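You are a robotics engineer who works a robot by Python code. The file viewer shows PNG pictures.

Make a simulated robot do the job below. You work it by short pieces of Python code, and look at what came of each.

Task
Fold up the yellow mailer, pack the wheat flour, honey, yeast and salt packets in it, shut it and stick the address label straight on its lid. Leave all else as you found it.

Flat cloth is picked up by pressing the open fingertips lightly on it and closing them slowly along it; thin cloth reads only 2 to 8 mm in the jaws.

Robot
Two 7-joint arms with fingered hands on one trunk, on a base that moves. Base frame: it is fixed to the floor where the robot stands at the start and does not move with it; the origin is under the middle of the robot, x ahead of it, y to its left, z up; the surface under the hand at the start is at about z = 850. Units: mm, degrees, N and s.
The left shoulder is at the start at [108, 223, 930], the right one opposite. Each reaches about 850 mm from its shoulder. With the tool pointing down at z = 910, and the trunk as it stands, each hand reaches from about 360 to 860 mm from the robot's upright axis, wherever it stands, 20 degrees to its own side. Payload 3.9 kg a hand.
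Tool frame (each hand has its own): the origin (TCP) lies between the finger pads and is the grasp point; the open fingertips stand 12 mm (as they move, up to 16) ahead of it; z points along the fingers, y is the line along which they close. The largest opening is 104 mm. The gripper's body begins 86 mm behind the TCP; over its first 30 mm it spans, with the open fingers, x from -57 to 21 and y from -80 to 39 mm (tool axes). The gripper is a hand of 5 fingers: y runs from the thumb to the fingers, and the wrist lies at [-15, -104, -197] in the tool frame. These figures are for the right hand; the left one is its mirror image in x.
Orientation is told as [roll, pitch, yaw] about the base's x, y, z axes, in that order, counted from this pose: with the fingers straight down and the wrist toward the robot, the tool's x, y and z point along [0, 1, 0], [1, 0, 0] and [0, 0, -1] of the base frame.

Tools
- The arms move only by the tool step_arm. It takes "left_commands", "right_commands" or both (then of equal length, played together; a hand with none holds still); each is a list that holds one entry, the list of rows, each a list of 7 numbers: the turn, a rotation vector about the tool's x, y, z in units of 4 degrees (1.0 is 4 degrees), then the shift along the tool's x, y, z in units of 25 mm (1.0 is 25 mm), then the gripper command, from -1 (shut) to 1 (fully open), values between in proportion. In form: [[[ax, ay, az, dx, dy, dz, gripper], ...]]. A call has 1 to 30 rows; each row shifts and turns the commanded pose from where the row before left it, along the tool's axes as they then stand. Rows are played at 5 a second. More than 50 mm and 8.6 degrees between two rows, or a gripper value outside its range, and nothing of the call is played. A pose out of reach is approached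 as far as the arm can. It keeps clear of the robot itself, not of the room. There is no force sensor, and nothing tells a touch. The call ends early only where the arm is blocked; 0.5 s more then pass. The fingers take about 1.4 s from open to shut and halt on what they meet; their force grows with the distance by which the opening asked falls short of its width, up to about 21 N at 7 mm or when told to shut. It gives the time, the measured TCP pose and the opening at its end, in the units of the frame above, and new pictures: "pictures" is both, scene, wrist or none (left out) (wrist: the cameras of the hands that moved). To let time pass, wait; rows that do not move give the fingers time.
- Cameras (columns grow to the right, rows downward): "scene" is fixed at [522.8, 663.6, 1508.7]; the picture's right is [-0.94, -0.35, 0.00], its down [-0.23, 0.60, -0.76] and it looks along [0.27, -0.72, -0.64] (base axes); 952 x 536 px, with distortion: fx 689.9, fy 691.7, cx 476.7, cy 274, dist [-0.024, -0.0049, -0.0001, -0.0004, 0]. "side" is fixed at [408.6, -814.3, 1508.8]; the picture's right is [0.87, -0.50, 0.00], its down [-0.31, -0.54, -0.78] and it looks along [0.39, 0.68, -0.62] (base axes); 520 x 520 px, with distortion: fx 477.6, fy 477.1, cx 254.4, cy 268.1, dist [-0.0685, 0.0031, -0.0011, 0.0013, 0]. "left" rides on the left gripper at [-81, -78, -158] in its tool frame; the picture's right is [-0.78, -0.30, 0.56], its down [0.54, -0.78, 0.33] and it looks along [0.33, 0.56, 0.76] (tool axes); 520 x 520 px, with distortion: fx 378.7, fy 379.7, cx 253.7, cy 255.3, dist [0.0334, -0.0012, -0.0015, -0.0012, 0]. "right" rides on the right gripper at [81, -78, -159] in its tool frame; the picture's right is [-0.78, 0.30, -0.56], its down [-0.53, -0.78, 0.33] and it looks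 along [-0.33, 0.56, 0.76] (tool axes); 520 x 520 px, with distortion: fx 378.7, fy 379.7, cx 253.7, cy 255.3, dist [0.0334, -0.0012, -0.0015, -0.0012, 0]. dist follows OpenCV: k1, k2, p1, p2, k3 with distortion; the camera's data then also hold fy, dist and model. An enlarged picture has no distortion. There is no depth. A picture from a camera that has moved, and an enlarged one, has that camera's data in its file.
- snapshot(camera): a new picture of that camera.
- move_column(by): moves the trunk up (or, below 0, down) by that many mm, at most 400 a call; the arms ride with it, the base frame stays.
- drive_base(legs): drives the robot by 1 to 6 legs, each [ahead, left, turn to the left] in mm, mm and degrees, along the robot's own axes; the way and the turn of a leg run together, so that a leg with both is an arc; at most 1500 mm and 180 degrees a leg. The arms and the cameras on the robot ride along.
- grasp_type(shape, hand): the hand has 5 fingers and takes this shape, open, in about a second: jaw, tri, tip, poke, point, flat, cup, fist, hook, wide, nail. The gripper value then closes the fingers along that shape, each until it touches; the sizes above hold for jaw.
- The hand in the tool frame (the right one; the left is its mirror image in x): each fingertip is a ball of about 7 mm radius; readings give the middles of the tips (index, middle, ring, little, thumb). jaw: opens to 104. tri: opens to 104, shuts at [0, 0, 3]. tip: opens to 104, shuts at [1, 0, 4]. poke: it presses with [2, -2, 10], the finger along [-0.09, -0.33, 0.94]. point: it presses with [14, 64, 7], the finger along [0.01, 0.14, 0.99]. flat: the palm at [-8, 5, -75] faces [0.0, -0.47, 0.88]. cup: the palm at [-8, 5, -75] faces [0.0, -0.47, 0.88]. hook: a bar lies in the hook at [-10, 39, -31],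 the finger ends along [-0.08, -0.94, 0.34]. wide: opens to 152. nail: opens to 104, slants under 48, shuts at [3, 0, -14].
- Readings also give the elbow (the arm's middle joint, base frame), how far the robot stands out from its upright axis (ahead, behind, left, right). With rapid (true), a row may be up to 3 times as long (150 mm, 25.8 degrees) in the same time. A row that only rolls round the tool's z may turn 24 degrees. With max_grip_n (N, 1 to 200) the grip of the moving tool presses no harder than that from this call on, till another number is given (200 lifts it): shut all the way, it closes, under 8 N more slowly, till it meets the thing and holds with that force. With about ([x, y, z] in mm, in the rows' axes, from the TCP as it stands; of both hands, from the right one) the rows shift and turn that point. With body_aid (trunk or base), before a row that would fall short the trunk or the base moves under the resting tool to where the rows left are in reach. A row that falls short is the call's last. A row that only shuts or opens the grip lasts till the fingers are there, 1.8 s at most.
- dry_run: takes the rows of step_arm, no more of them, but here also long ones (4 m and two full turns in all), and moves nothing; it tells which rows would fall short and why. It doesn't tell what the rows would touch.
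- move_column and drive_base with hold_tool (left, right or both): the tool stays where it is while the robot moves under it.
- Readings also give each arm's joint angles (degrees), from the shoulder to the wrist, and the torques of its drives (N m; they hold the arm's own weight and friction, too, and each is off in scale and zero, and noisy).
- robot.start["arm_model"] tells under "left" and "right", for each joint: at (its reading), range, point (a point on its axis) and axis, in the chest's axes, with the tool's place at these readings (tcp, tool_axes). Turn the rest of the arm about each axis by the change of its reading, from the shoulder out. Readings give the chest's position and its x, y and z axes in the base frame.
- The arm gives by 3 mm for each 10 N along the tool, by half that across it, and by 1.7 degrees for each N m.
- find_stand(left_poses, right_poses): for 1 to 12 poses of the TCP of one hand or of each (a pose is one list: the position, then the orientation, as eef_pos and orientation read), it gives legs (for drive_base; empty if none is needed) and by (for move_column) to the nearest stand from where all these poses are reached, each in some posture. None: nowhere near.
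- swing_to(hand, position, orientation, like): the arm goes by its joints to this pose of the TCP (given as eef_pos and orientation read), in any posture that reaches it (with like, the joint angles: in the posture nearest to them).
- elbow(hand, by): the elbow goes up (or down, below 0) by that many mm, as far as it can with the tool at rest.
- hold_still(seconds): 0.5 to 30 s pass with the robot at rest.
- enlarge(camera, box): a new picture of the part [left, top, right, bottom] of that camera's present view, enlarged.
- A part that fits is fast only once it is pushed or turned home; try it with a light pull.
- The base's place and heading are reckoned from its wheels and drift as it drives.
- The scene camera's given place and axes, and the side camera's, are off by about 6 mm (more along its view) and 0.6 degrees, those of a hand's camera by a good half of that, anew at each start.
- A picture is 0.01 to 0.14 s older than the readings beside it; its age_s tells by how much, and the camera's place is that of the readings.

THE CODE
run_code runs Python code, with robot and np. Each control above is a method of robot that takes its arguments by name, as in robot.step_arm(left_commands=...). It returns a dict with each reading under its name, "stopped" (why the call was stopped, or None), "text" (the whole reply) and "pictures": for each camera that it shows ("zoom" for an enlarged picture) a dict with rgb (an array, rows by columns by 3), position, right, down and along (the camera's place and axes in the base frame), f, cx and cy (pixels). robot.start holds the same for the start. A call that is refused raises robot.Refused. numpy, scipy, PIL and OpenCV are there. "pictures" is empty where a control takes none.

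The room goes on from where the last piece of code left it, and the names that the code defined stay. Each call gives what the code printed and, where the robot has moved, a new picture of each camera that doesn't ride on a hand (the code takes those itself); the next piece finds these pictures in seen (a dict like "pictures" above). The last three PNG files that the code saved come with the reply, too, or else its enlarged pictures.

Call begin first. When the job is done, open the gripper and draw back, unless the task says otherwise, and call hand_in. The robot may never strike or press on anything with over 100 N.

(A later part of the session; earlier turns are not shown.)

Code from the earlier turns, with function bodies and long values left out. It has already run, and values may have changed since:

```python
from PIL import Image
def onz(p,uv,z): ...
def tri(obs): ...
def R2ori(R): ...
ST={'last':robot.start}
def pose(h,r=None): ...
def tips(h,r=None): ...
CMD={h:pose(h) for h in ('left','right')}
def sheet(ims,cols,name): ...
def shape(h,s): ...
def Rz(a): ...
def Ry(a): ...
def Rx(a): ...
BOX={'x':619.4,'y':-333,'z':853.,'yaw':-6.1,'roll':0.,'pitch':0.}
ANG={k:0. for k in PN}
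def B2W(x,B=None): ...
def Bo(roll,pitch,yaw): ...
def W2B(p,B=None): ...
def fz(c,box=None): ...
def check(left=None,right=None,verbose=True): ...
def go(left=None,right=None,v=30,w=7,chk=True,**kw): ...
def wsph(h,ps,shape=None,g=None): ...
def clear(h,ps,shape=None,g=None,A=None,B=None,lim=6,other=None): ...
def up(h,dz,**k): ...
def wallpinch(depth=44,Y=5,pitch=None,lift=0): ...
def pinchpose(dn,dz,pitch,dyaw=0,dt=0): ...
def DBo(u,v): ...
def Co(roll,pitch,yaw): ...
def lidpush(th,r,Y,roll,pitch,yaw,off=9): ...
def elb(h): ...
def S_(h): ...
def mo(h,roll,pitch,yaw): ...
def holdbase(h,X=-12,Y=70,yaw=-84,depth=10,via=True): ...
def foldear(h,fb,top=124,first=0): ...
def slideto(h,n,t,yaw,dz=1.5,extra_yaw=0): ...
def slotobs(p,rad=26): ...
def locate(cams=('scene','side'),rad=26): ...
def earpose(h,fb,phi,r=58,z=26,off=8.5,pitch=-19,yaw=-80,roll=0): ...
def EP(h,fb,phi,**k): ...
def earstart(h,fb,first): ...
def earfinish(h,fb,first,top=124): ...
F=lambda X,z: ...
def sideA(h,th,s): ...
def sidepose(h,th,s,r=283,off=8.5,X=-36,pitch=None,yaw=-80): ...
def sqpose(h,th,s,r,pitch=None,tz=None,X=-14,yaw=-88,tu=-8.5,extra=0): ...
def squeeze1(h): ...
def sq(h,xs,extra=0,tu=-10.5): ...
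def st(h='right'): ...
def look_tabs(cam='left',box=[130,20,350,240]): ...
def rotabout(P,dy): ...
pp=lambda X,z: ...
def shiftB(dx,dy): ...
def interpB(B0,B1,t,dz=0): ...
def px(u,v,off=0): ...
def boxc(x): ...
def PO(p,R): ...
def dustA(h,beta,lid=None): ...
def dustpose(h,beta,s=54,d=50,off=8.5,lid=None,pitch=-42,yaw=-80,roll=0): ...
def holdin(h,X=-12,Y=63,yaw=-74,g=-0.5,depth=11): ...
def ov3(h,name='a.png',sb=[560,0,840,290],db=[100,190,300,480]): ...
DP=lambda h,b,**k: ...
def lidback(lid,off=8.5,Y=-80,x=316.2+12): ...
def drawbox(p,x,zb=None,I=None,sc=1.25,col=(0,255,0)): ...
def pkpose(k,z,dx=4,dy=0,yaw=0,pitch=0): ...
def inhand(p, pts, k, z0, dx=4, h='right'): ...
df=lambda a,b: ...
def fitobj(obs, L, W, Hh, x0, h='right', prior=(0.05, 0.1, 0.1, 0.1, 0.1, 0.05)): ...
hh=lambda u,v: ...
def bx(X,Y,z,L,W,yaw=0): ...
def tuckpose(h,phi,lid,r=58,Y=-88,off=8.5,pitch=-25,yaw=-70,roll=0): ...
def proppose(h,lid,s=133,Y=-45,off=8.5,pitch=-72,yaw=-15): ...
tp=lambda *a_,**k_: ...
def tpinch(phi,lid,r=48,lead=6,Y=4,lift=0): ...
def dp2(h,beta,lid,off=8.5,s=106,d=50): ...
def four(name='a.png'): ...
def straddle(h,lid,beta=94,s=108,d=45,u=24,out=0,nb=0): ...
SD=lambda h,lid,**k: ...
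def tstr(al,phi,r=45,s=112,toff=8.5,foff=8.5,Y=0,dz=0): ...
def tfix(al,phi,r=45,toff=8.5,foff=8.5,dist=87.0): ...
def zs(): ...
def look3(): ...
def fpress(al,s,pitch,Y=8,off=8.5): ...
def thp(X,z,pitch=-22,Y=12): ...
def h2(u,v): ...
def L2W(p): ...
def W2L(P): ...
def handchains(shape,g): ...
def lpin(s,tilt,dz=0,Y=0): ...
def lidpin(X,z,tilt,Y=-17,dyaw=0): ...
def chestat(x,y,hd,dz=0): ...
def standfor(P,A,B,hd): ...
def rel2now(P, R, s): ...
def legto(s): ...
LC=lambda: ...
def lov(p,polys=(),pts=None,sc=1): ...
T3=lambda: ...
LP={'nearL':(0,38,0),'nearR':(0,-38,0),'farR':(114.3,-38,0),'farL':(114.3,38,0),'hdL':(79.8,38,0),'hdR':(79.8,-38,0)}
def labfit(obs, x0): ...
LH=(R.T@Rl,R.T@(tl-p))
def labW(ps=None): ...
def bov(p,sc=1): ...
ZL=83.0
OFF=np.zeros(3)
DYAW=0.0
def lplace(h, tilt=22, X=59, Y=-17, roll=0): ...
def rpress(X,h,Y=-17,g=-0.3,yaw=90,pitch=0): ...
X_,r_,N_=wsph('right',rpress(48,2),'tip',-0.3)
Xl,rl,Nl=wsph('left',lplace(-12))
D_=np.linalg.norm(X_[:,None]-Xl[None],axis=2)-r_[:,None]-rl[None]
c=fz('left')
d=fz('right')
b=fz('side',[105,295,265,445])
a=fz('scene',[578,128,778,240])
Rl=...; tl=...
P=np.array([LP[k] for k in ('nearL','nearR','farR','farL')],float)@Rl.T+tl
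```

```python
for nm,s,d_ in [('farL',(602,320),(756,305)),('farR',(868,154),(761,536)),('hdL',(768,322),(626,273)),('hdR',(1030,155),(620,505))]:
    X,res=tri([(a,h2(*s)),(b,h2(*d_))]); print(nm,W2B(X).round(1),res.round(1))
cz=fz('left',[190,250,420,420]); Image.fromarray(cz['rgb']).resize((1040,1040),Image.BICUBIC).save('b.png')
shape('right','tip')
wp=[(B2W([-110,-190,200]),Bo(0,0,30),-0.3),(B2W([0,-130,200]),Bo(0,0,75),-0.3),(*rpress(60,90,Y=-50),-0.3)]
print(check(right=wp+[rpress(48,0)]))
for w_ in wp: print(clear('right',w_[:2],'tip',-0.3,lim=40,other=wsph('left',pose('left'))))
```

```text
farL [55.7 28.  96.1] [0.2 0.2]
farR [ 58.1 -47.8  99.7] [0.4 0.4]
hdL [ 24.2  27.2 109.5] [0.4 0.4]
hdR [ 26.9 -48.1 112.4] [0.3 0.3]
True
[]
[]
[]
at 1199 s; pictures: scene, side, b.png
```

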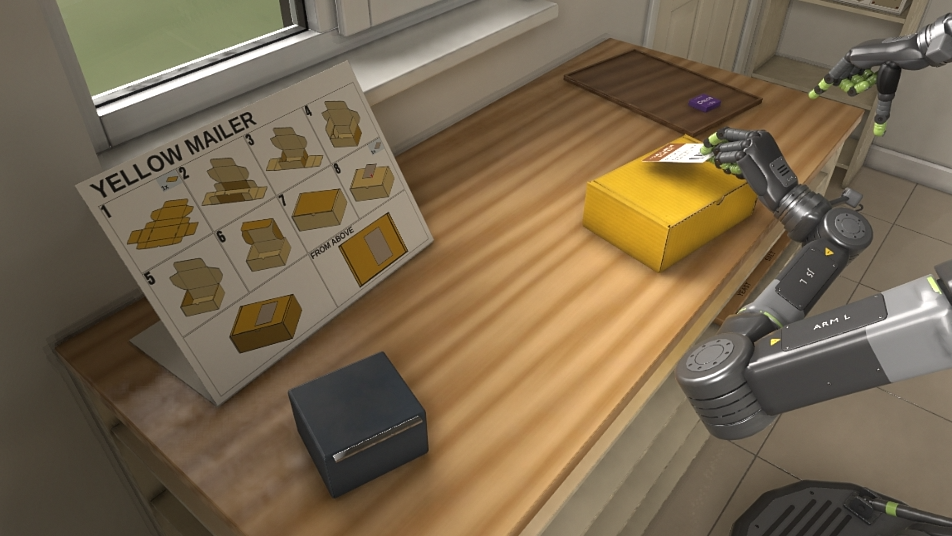

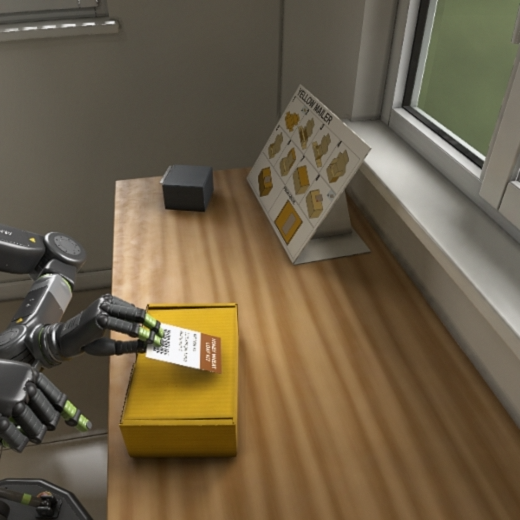

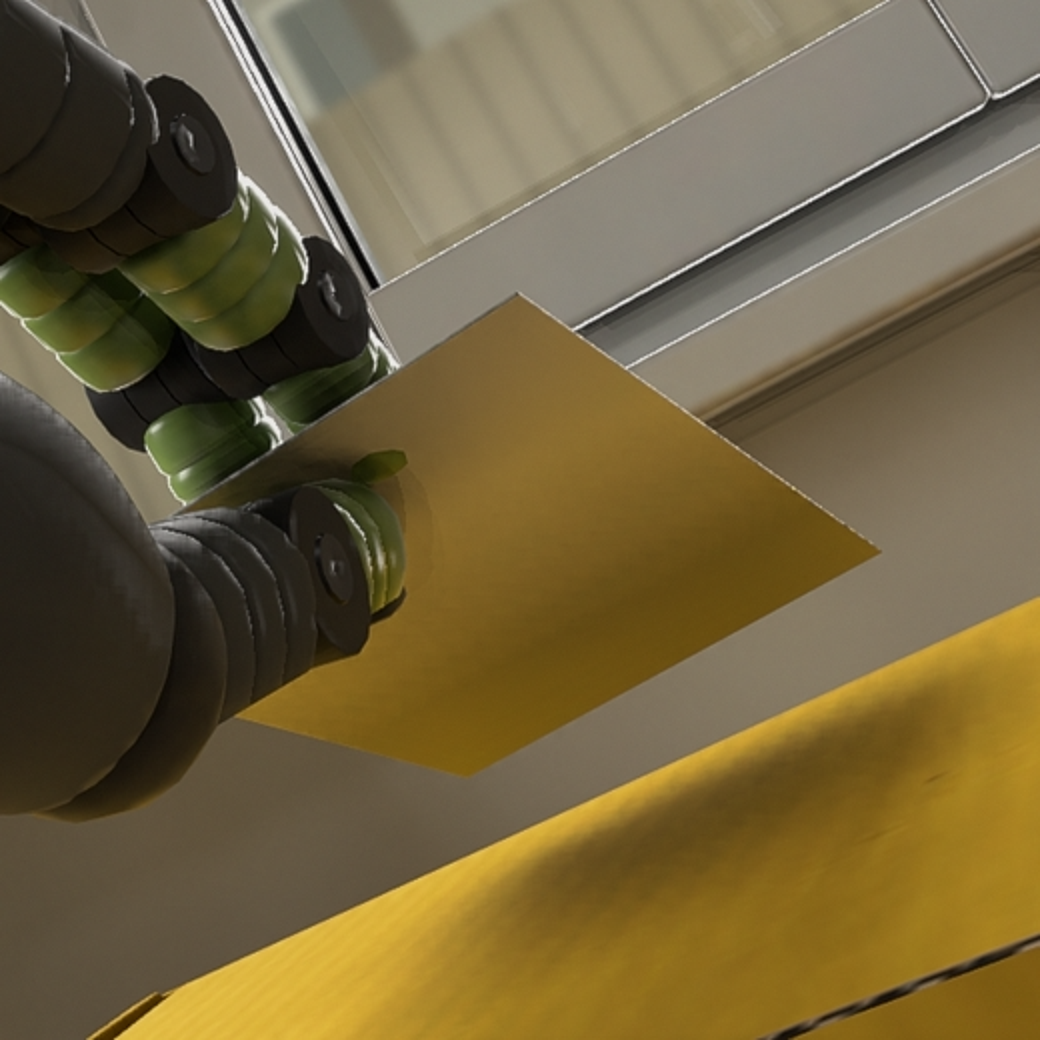

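```python
ODO=(P-labW()).mean(0); print('true minus reported',ODO)
c_=B2W([0.3,2.5,0]); BOX['x'],BOX['y']=c_[0],c_[1]; BOX['yaw']=-28.95; ANG['lid']=91
p,R=CMD['left']; pm,Rm=pose('left')
LH=(Rm.T@Rl,Rm.T@(tl-pm)); ZL=82.3
def rpress(X,h,Y=-17,yaw=90,pitch=0):
    R=Bo(0,pitch,yaw); return B2W(np.array([X,Y,ZL+7+h]))-ODO*[1,1,0]-R@np.array([0,0,3.6]),R
go(left=lplace(10,Y=-18),v=3,w=1)
print(W2B(labW()))
b=fz('side',[105,295,265,445]); a=fz('scene',[578,128,778,240])
bov(a,2).save('a.png'); bov(b,2).save('b.png')
```

```text
true minus reported [ 1.4  8.1 -0.5]
left atB [-34.8 -27.7 130.7] err [ 0.4 -1.6  0.1] 0.1 deg w 0.0
[[-46.5  18.4 135.2]
 [-46.5 -57.6 135.2]
 [ 59.4 -57.7  92.4]
 [ 59.4  18.3  92.3]]
at 1201 s; pictures: scene, side, a.png, b.png
```

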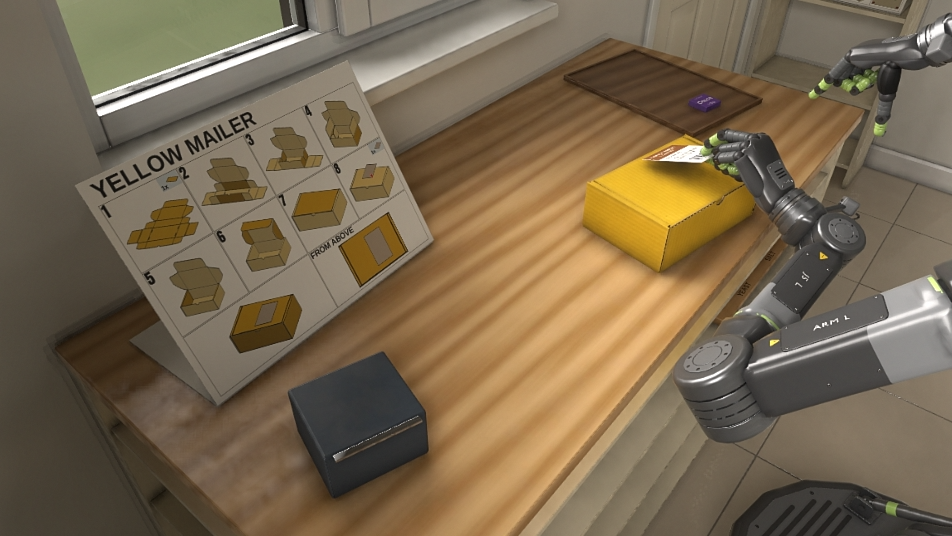

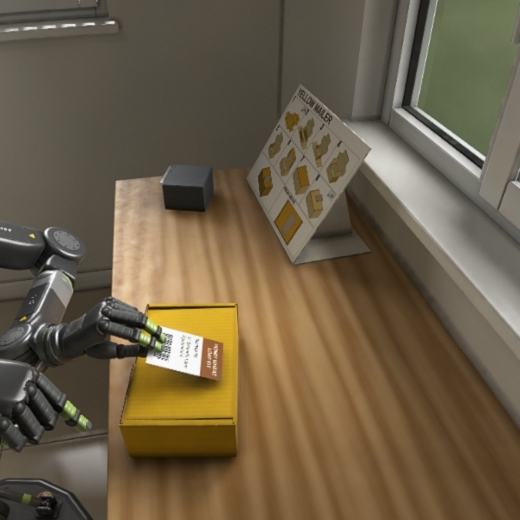

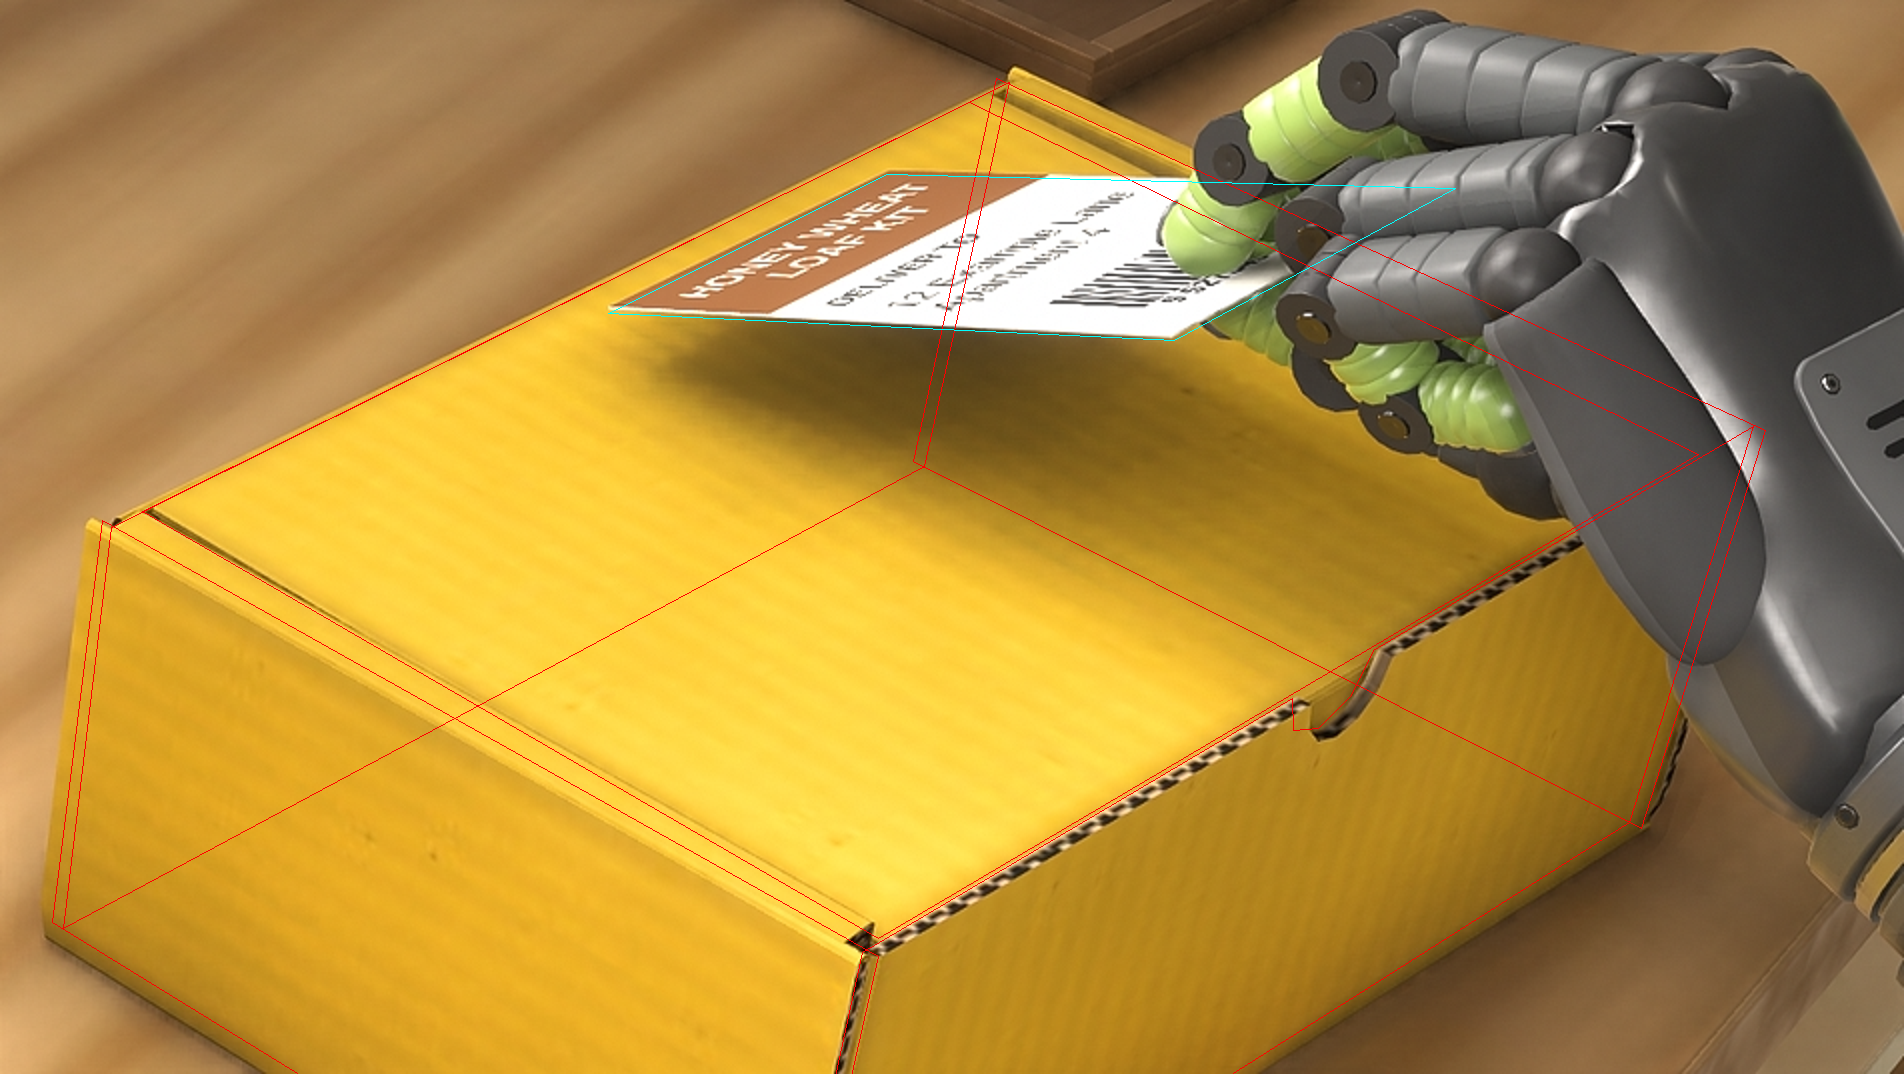

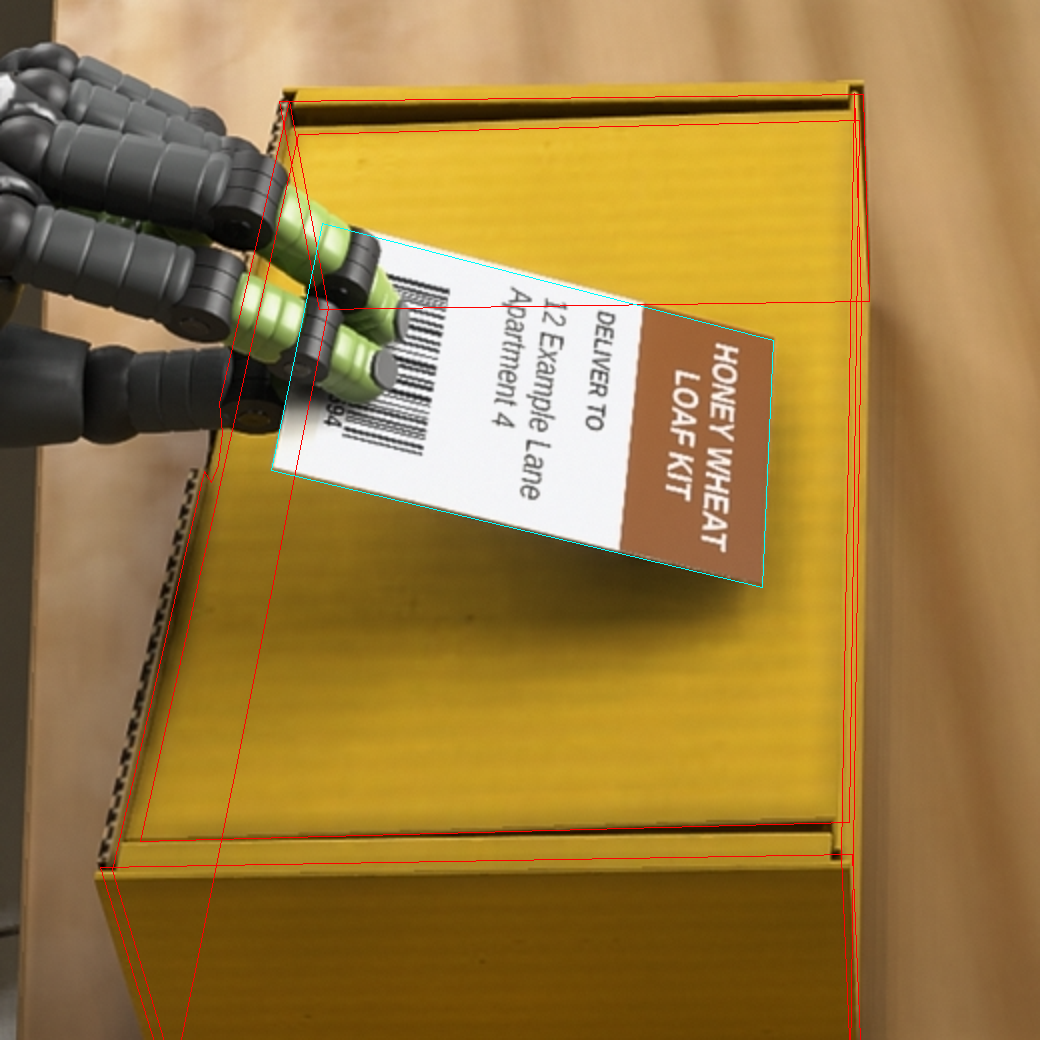

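```python
wp=[(B2W([-110,-190,200]),Bo(0,0,30),-0.3),(B2W([0,-130,200]),Bo(0,0,75),-0.3),(*rpress(62,90,Y=-40),-0.3),(*rpress(56,40,Y=-19.5),-0.3)]
go(right=wp,v=25,w=7)
print(W2B(tips('right')[[0,4]]+ODO*[1,1,0]))
go(left=lplace(-1.5,Y=-18),v=2,w=1)
print(W2B(labW()))
def shift(p,d):
    q=dict(p); q['position']=np.asarray(p['position'])+d; return q
def views(name='a.png'):
    a=fz('scene',[578,128,778,240]); b=fz('side',[105,295,265,445]); c=shift(fz('left',[190,250,420,420]),ODO*[1,1,0]); d=shift(fz('right'),ODO*[1,1,0])
    sheet([bov(x) for x in (a,b,c,d)],2,name); return a,b,c,d
a,b,c,d=views()
```

```text
right atB [ 58.6 -28.  133.4] err [-0.1 -0.7  0.5] 0.4 deg w 35.9
[[ 55.3   4.5 129. ]
 [ 56.  -45.4 130.8]]
left atB [-34.6 -26.1 120.7] err [ 0.7 -0.   1.6] 0.3 deg w 0.0
[[-46.2  20.  125.1]
 [-46.4 -56.  125.3]
 [ 59.5 -56.4  82.2]
 [ 59.7  19.6  82. ]]
at 1208 s; pictures: scene, side, a.png
```

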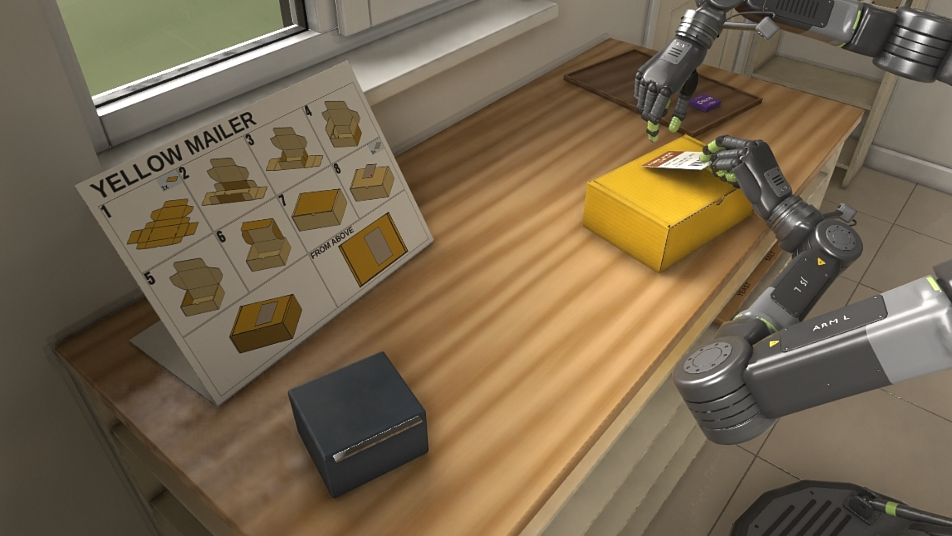

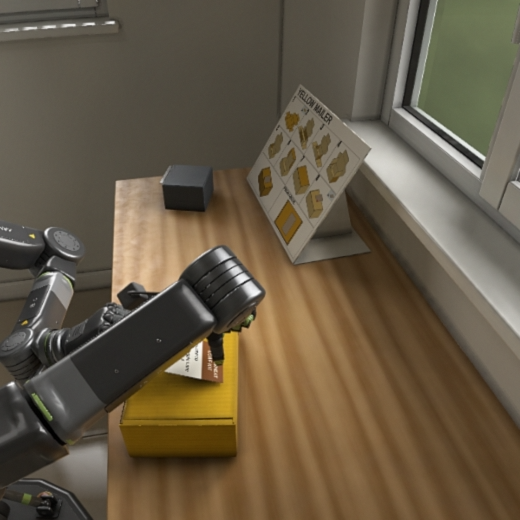

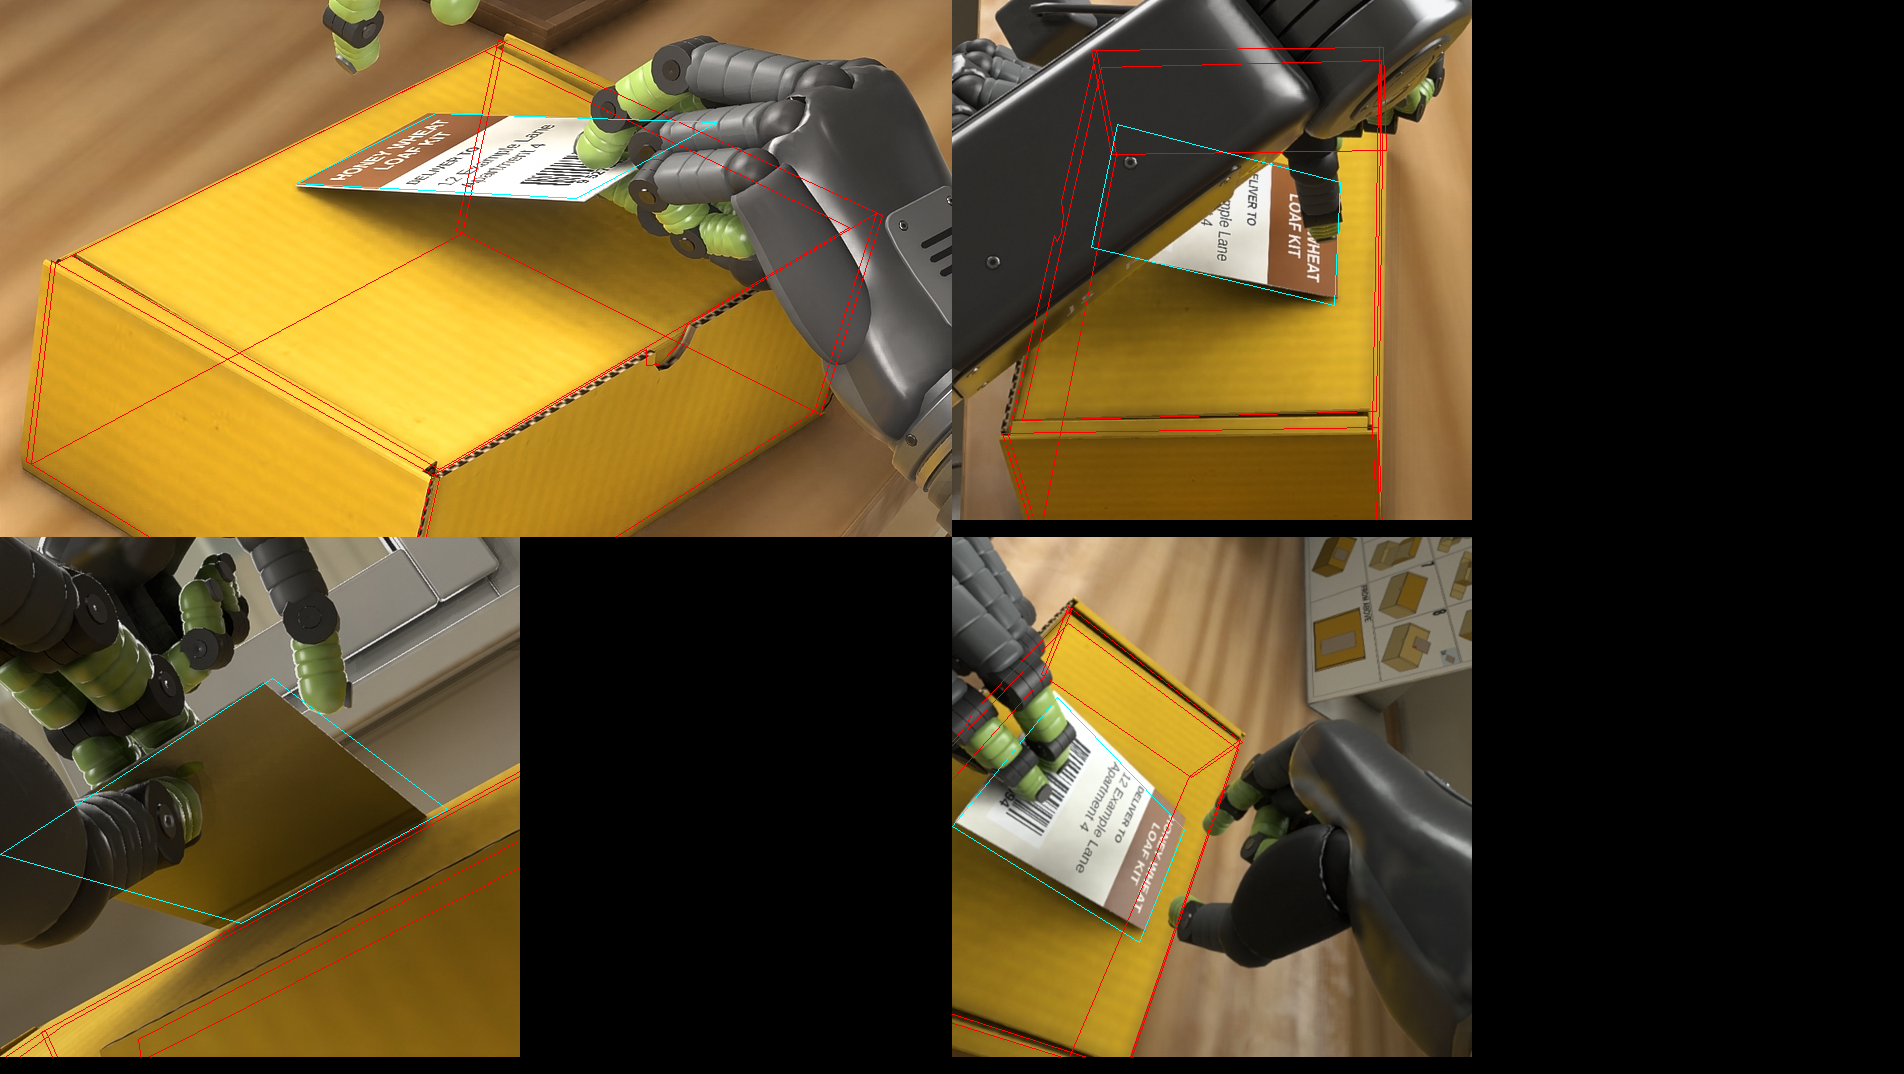

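```python
a=fz('scene',[630,130,740,192]); b=fz('side',[155,330,245,410]); d=shift(fz('right',[0,140,290,430]),ODO*[1,1,0])
bov(a,2).save('a.png'); bov(b,2).save('b.png'); bov(d,2).save('c.png')
```

```text
at 1208 s; pictures: a.png, b.png, c.png
```

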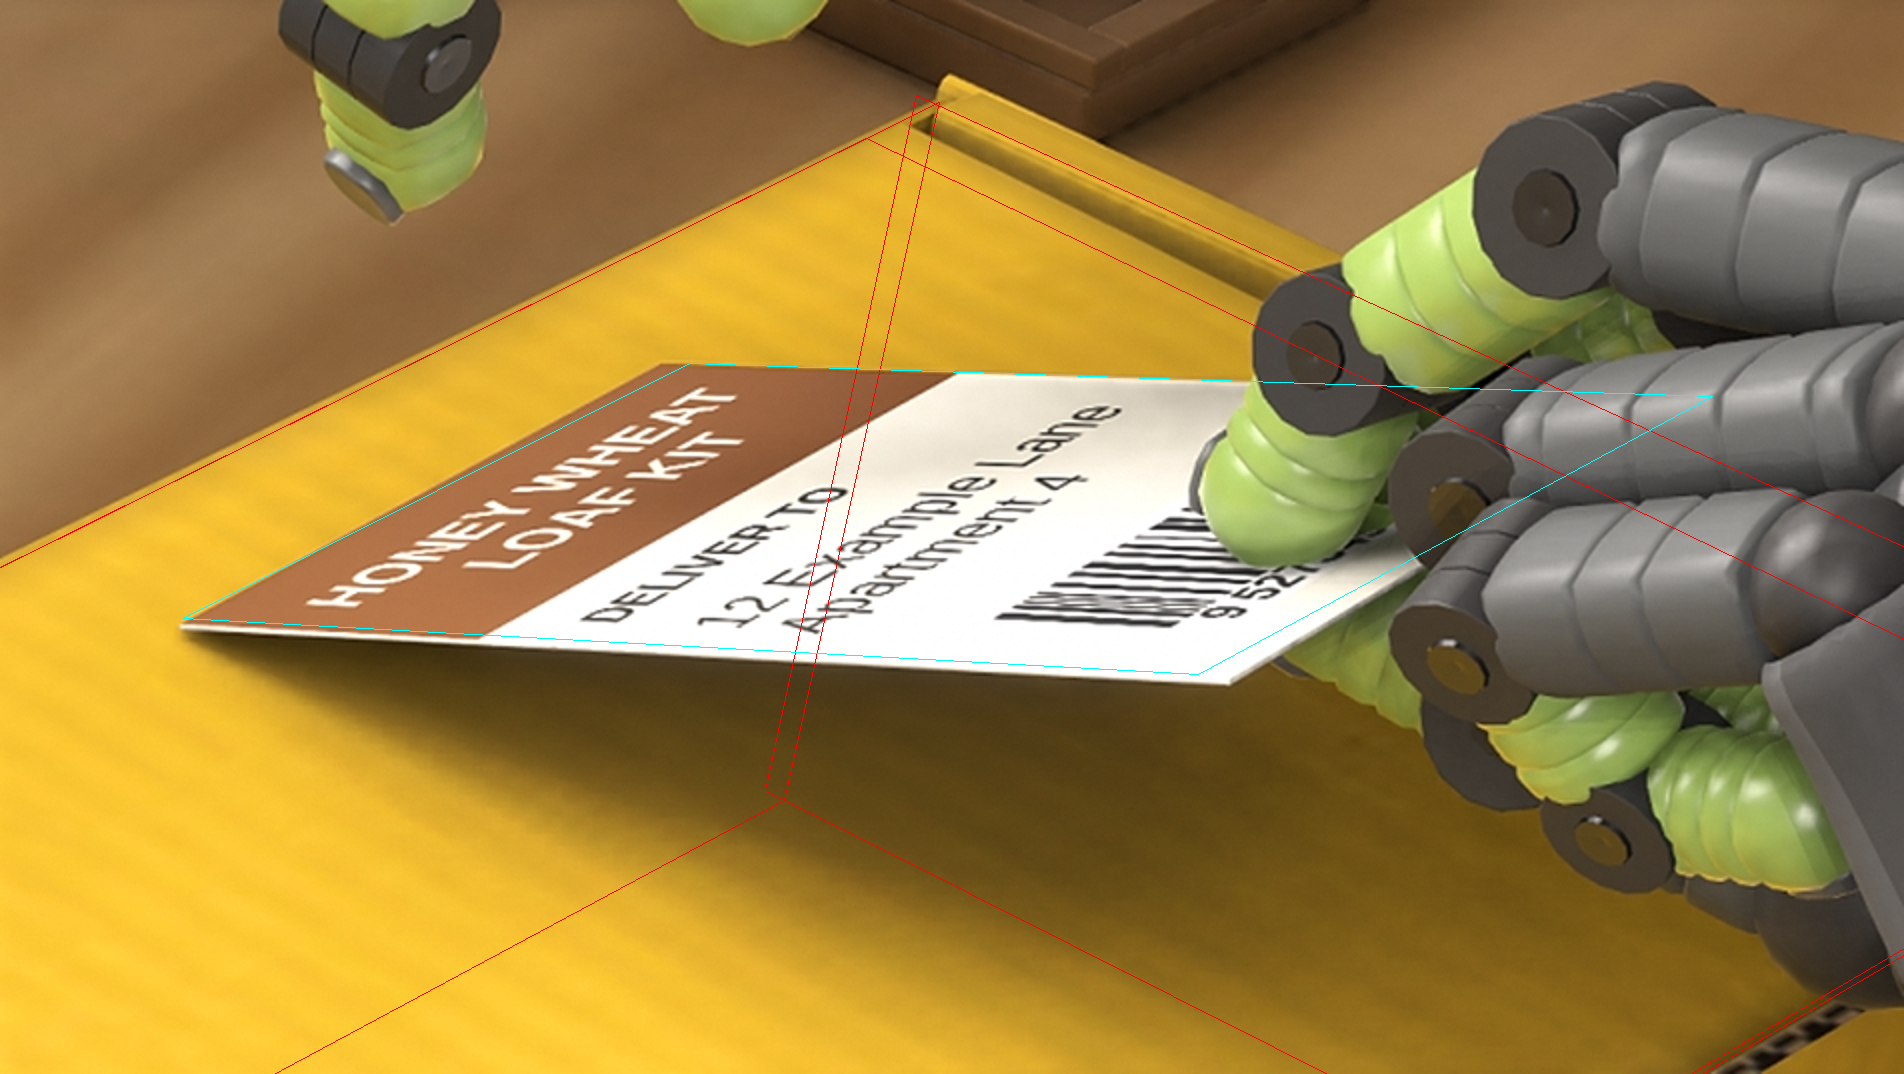

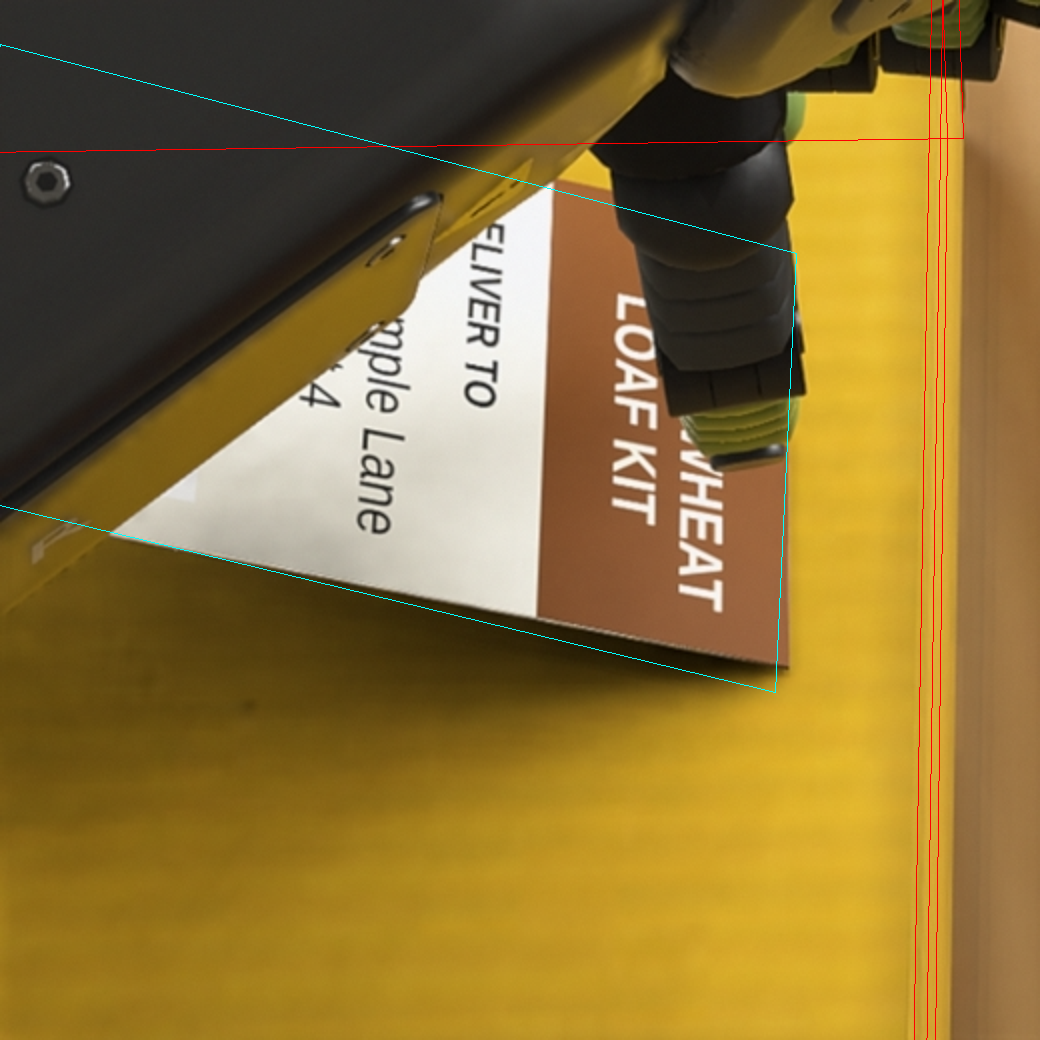

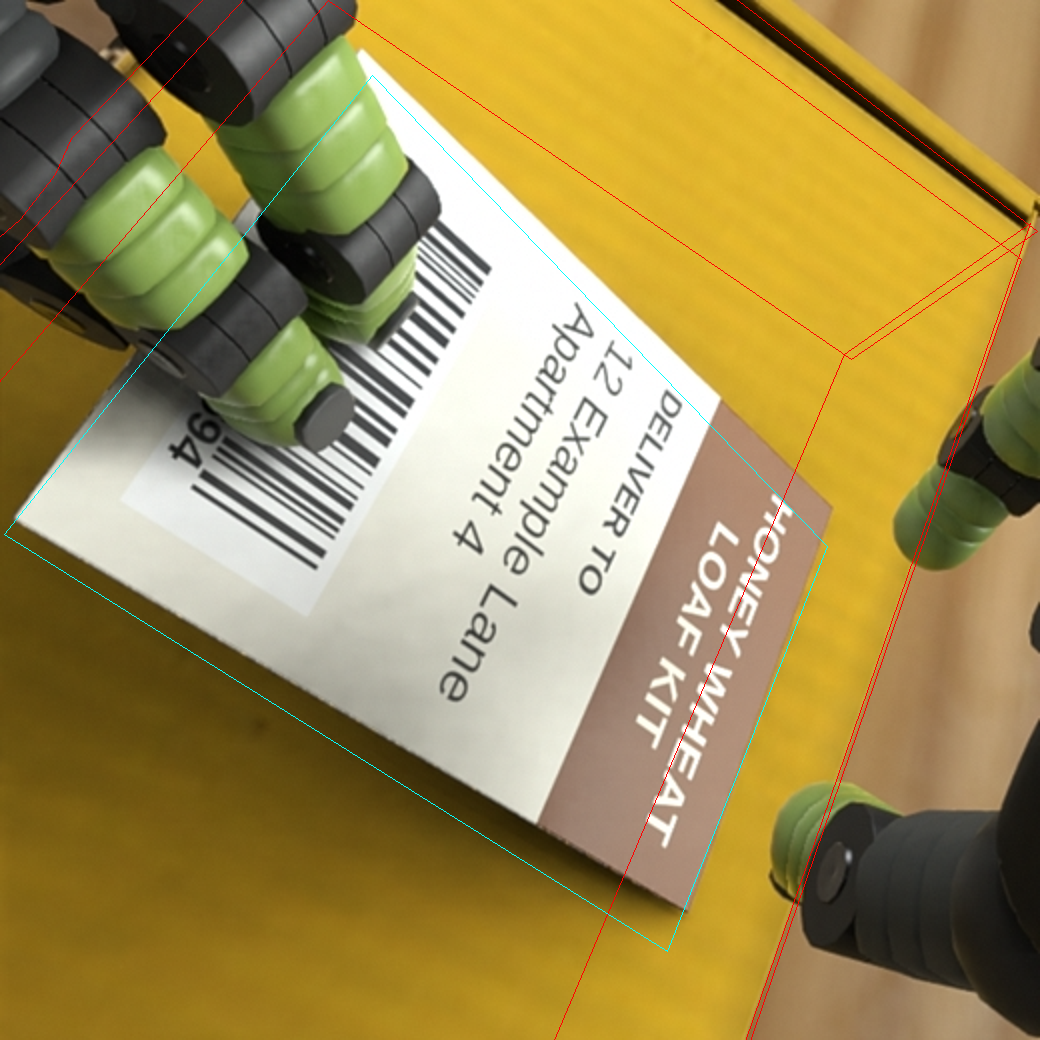

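```python
LP['hdL']=(79.9,38,0); LP['hdR']=(79.9,-38,0)
def report(Rl,tl):
    P=np.array([LP[k] for k in ('nearL','nearR','farR','farL')],float)@Rl.T+tl; Q=W2B(P); print(Q.round(1))
    e=Q[3]-Q[2]; l=(Q[3]+Q[2]-Q[0]-Q[1])/2
    print('far edge yaw %.2f  long yaw %.2f'%(np.degrees(np.arctan2(-e[0],e[1])),np.degrees(np.arctan2(l[1],l[0])))); return P
Rl,tl=labfit([(a,'farL',h2(181,625)),(a,'farR',h2(661,364)),(a,'nearL',h2(1231,682)),(a,'hdL',h2(482,637)),(a,'hdR',h2(957,374)),(b,'farR',h2(788,666)),(b,'hdR',h2(537,616)),(b,'hdL',h2(555,180))],[*labW()[:2].mean(0),0,22,-27.7]); P=report(Rl,tl)
R2,t2=labfit([(d,'farL',h2(833,509)),(d,'farR',h2(687,911)),(d,'nearL',h2(362,49)),(d,'nearR',h2(15,517)),(d,'hdL',h2(722,399)),(d,'hdR',h2(538,823))],[*labW()[:2].mean(0),0,22,-27.7]); report(R2,t2)
print(ST['last']['left_fingertips'])
```

```text
fit [ 514.  -324.9  977.9    0.4   21.3  -26.6] res [-1.5 -0.7 -1.5 -1.   0.4 -0.6 -2.2  1.4  0.6 -1.2 -0.4  1.7 -2.3  1.9 -3.  -0.6]
[[-48.4  18.3 124.8]
 [-45.5 -57.7 124.3]
 [ 60.9 -53.3  82.8]
 [ 58.   22.7  83.4]]
far edge yaw 2.23  long yaw 2.38
fit [ 515.2 -321.3  979.1    0.5   21.5  -26.9] res [ 0.3 -0.3  0.5  0.5  0.1 -0.   0.3  0.1 -0.5 -0.2 -0.8 -0.1]
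[[-49.   22.  126.1]
 [-46.5 -54.  125.5]
 [ 59.8 -50.1  83.6]
 [ 57.3  25.8  84.2]]
far edge yaw 1.89  long yaw 2.06
[[-7.5, 6.5, 4.2], [8.0, 5.1, 2.8], [24.6, -4.9, -63.6], [37.3, -5.8, -68.0], [0.2, -6.4, 2.9]]
at 1208 s; pictures: none, as the robot has not moved
```

```python
pm,Rm=pose('left'); LH=(Rm.T@Rl,Rm.T@(tl-pm))
go(left=[(CMD['left'][0]+[0,0,4],CMD['left'][1]),lplace(3,Y=-19,tilt=21.5)],v=1.5,w=0.7)
print(W2B(labW()),ST['last']['left_fingertips'])
def v3():
    a=fz('scene',[630,130,740,192]); b=fz('side',[155,330,245,410]); d=shift(fz('right',[0,140,290,430]),ODO*[1,1,0]); c=shift(fz('left',[190,250,420,420]),ODO*[1,1,0])
    sheet([bov(x) for x in (a,b,c,d)],2,'a.png'); return a,b,c,d
a,b,c,d=v3()
```

```text
left atB [-34.5 -26.2 123.7] err [ 0.7 -0.3  0.4] 0.3 deg w 0.0
[[-46.9  18.6 127.7]
 [-46.5 -57.4 127.4]
 [ 59.9 -56.7  85.7]
 [ 59.6  19.2  86. ]] [[-7.5, 6.5, 4.2], [8.9, 5.3, 3.3], [24.6, -4.9, -63.6], [37.3, -5.8, -68.0], [0.2, -6.4, 2.9]]
at 1210 s; pictures: scene, side, a.png
```

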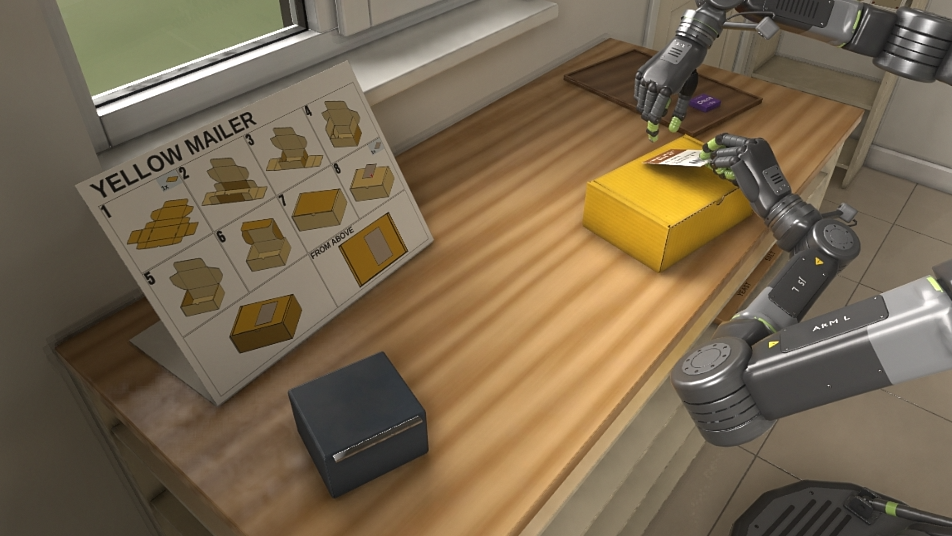

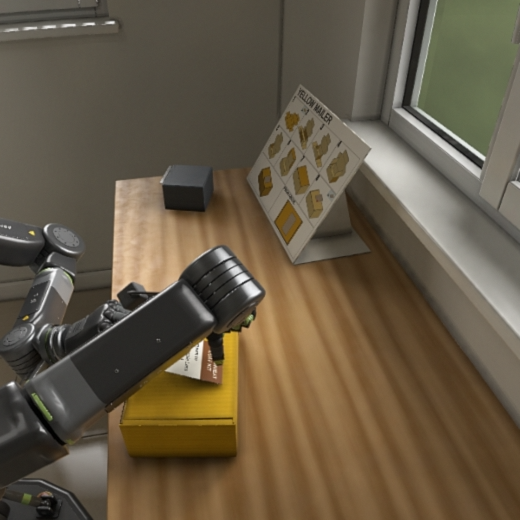

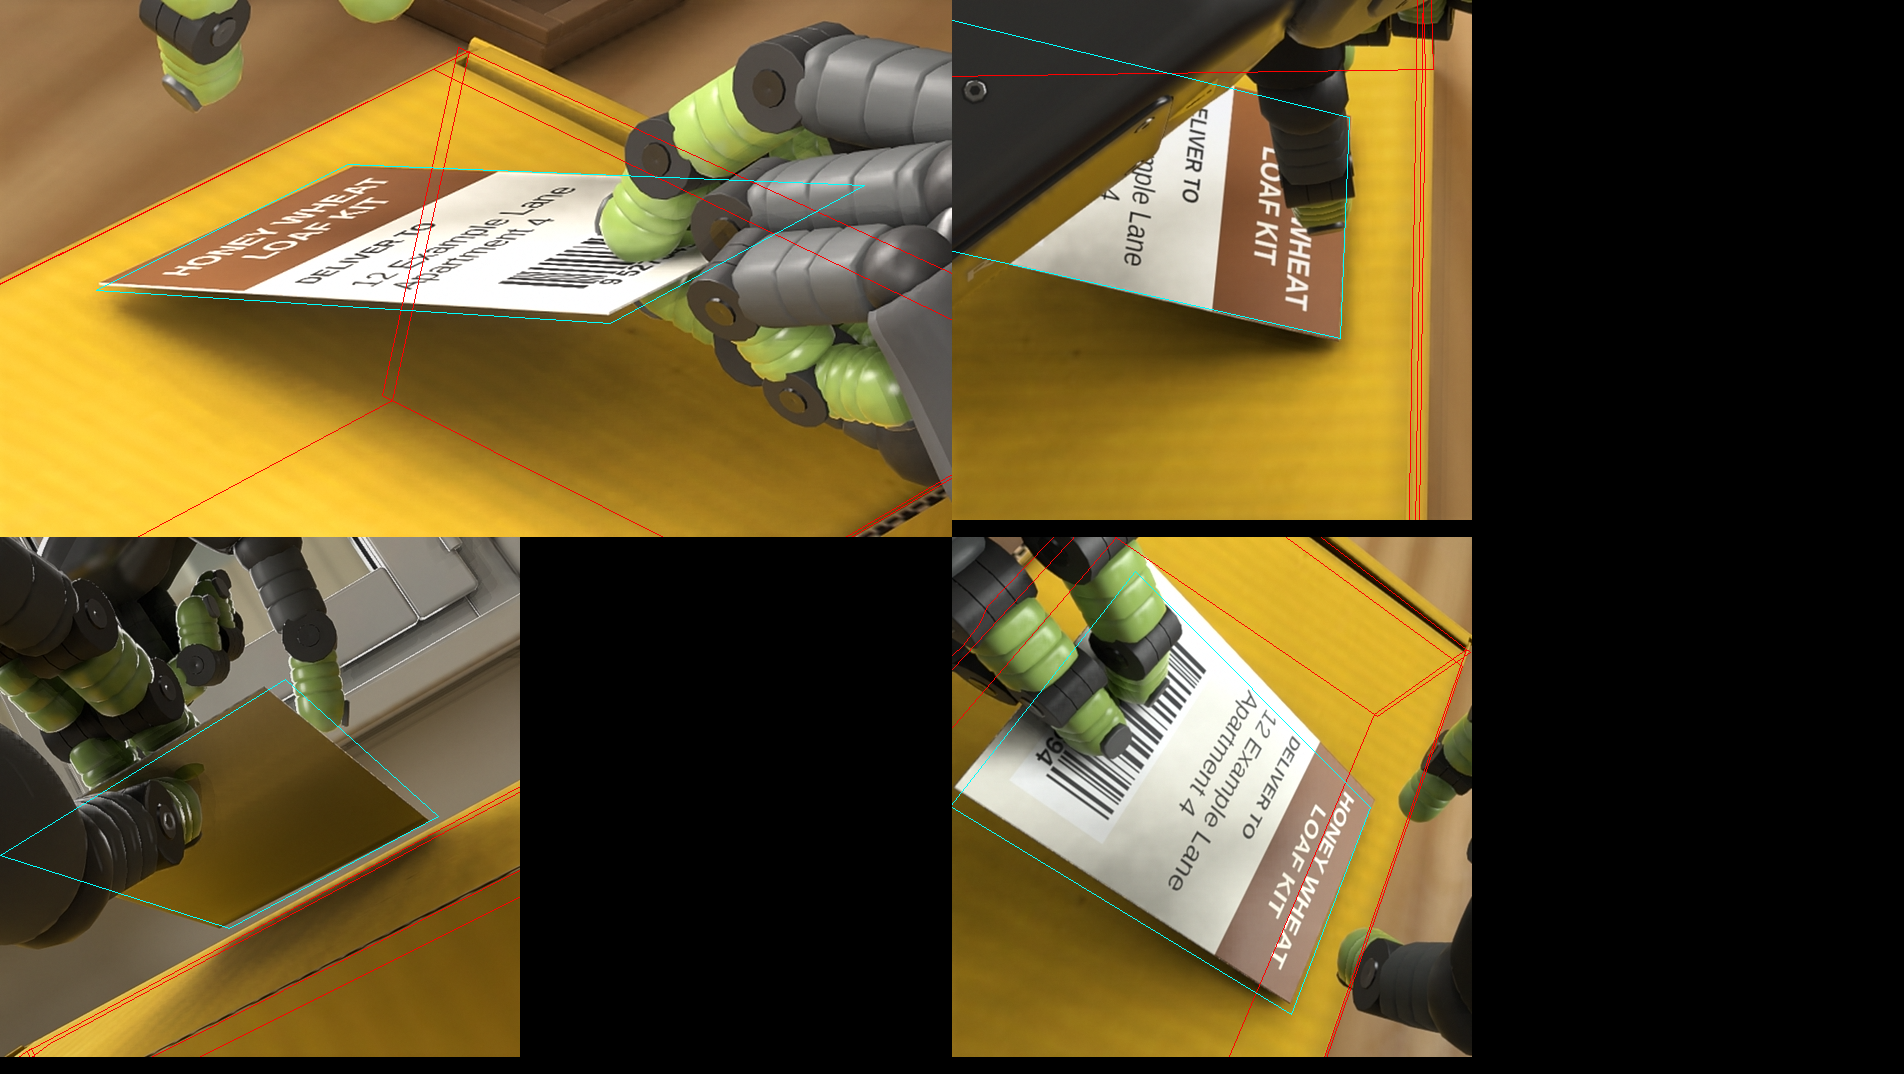

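```python
go(left=[lplace(0,Y=-19,tilt=21.5),lplace(-6,X=56.8,Y=-19,tilt=21.5),lplace(-12,X=55,Y=-19,tilt=21.5)],v=1.5,w=0.7)
print(ST['last']['left_fingertips'],W2B(T3()+ODO), clear('left',(pose('left')[0]+ODO,pose('left')[1]),lim=10))
a=fz('scene',[630,130,740,192]); b=fz('side',[155,330,245,410]); d=shift(fz('right',[0,140,290,430]),ODO*[1,1,0])
def tgt(beta,X=59,Y=-19):
    Rl=Rz(BOX['yaw'])@Ry(beta); tl=B2W([X,Y,ZL])-Rl@np.array([114.3,0,0]); return np.array([LP[k] for k in ('nearL','nearR','farR','farL')],float)@Rl.T+tl
lov(a,[tgt(14.3)],sc=2).save('a.png'); lov(b,[tgt(14.3)],sc=2).save('b.png'); lov(d,[tgt(14.3)],sc=2).save('c.png')
```

```text
left atB [-37.7 -26.6 109.7] err [ 1.5 -0.8  1.4] 0.3 deg w 0.0
[[-7.5, 6.5, 4.2], [9.5, 5.9, 2.5], [24.6, -4.9, -63.6], [37.3, -5.8, -68.0], [0.2, -6.4, 2.9]] [[-34.9 -26.8 113.9]
 [-35.5  -9.7 114.2]
 [-39.6 -18.6 102.2]] ['thumb2-front(out) 6', 'thumb2-lid(out) 6', 'thumb3-lid(out) 7', 'thumb2-tuck(in) 8']
at 1212 s; pictures: scene, side, a.png, b.png, c.png
```

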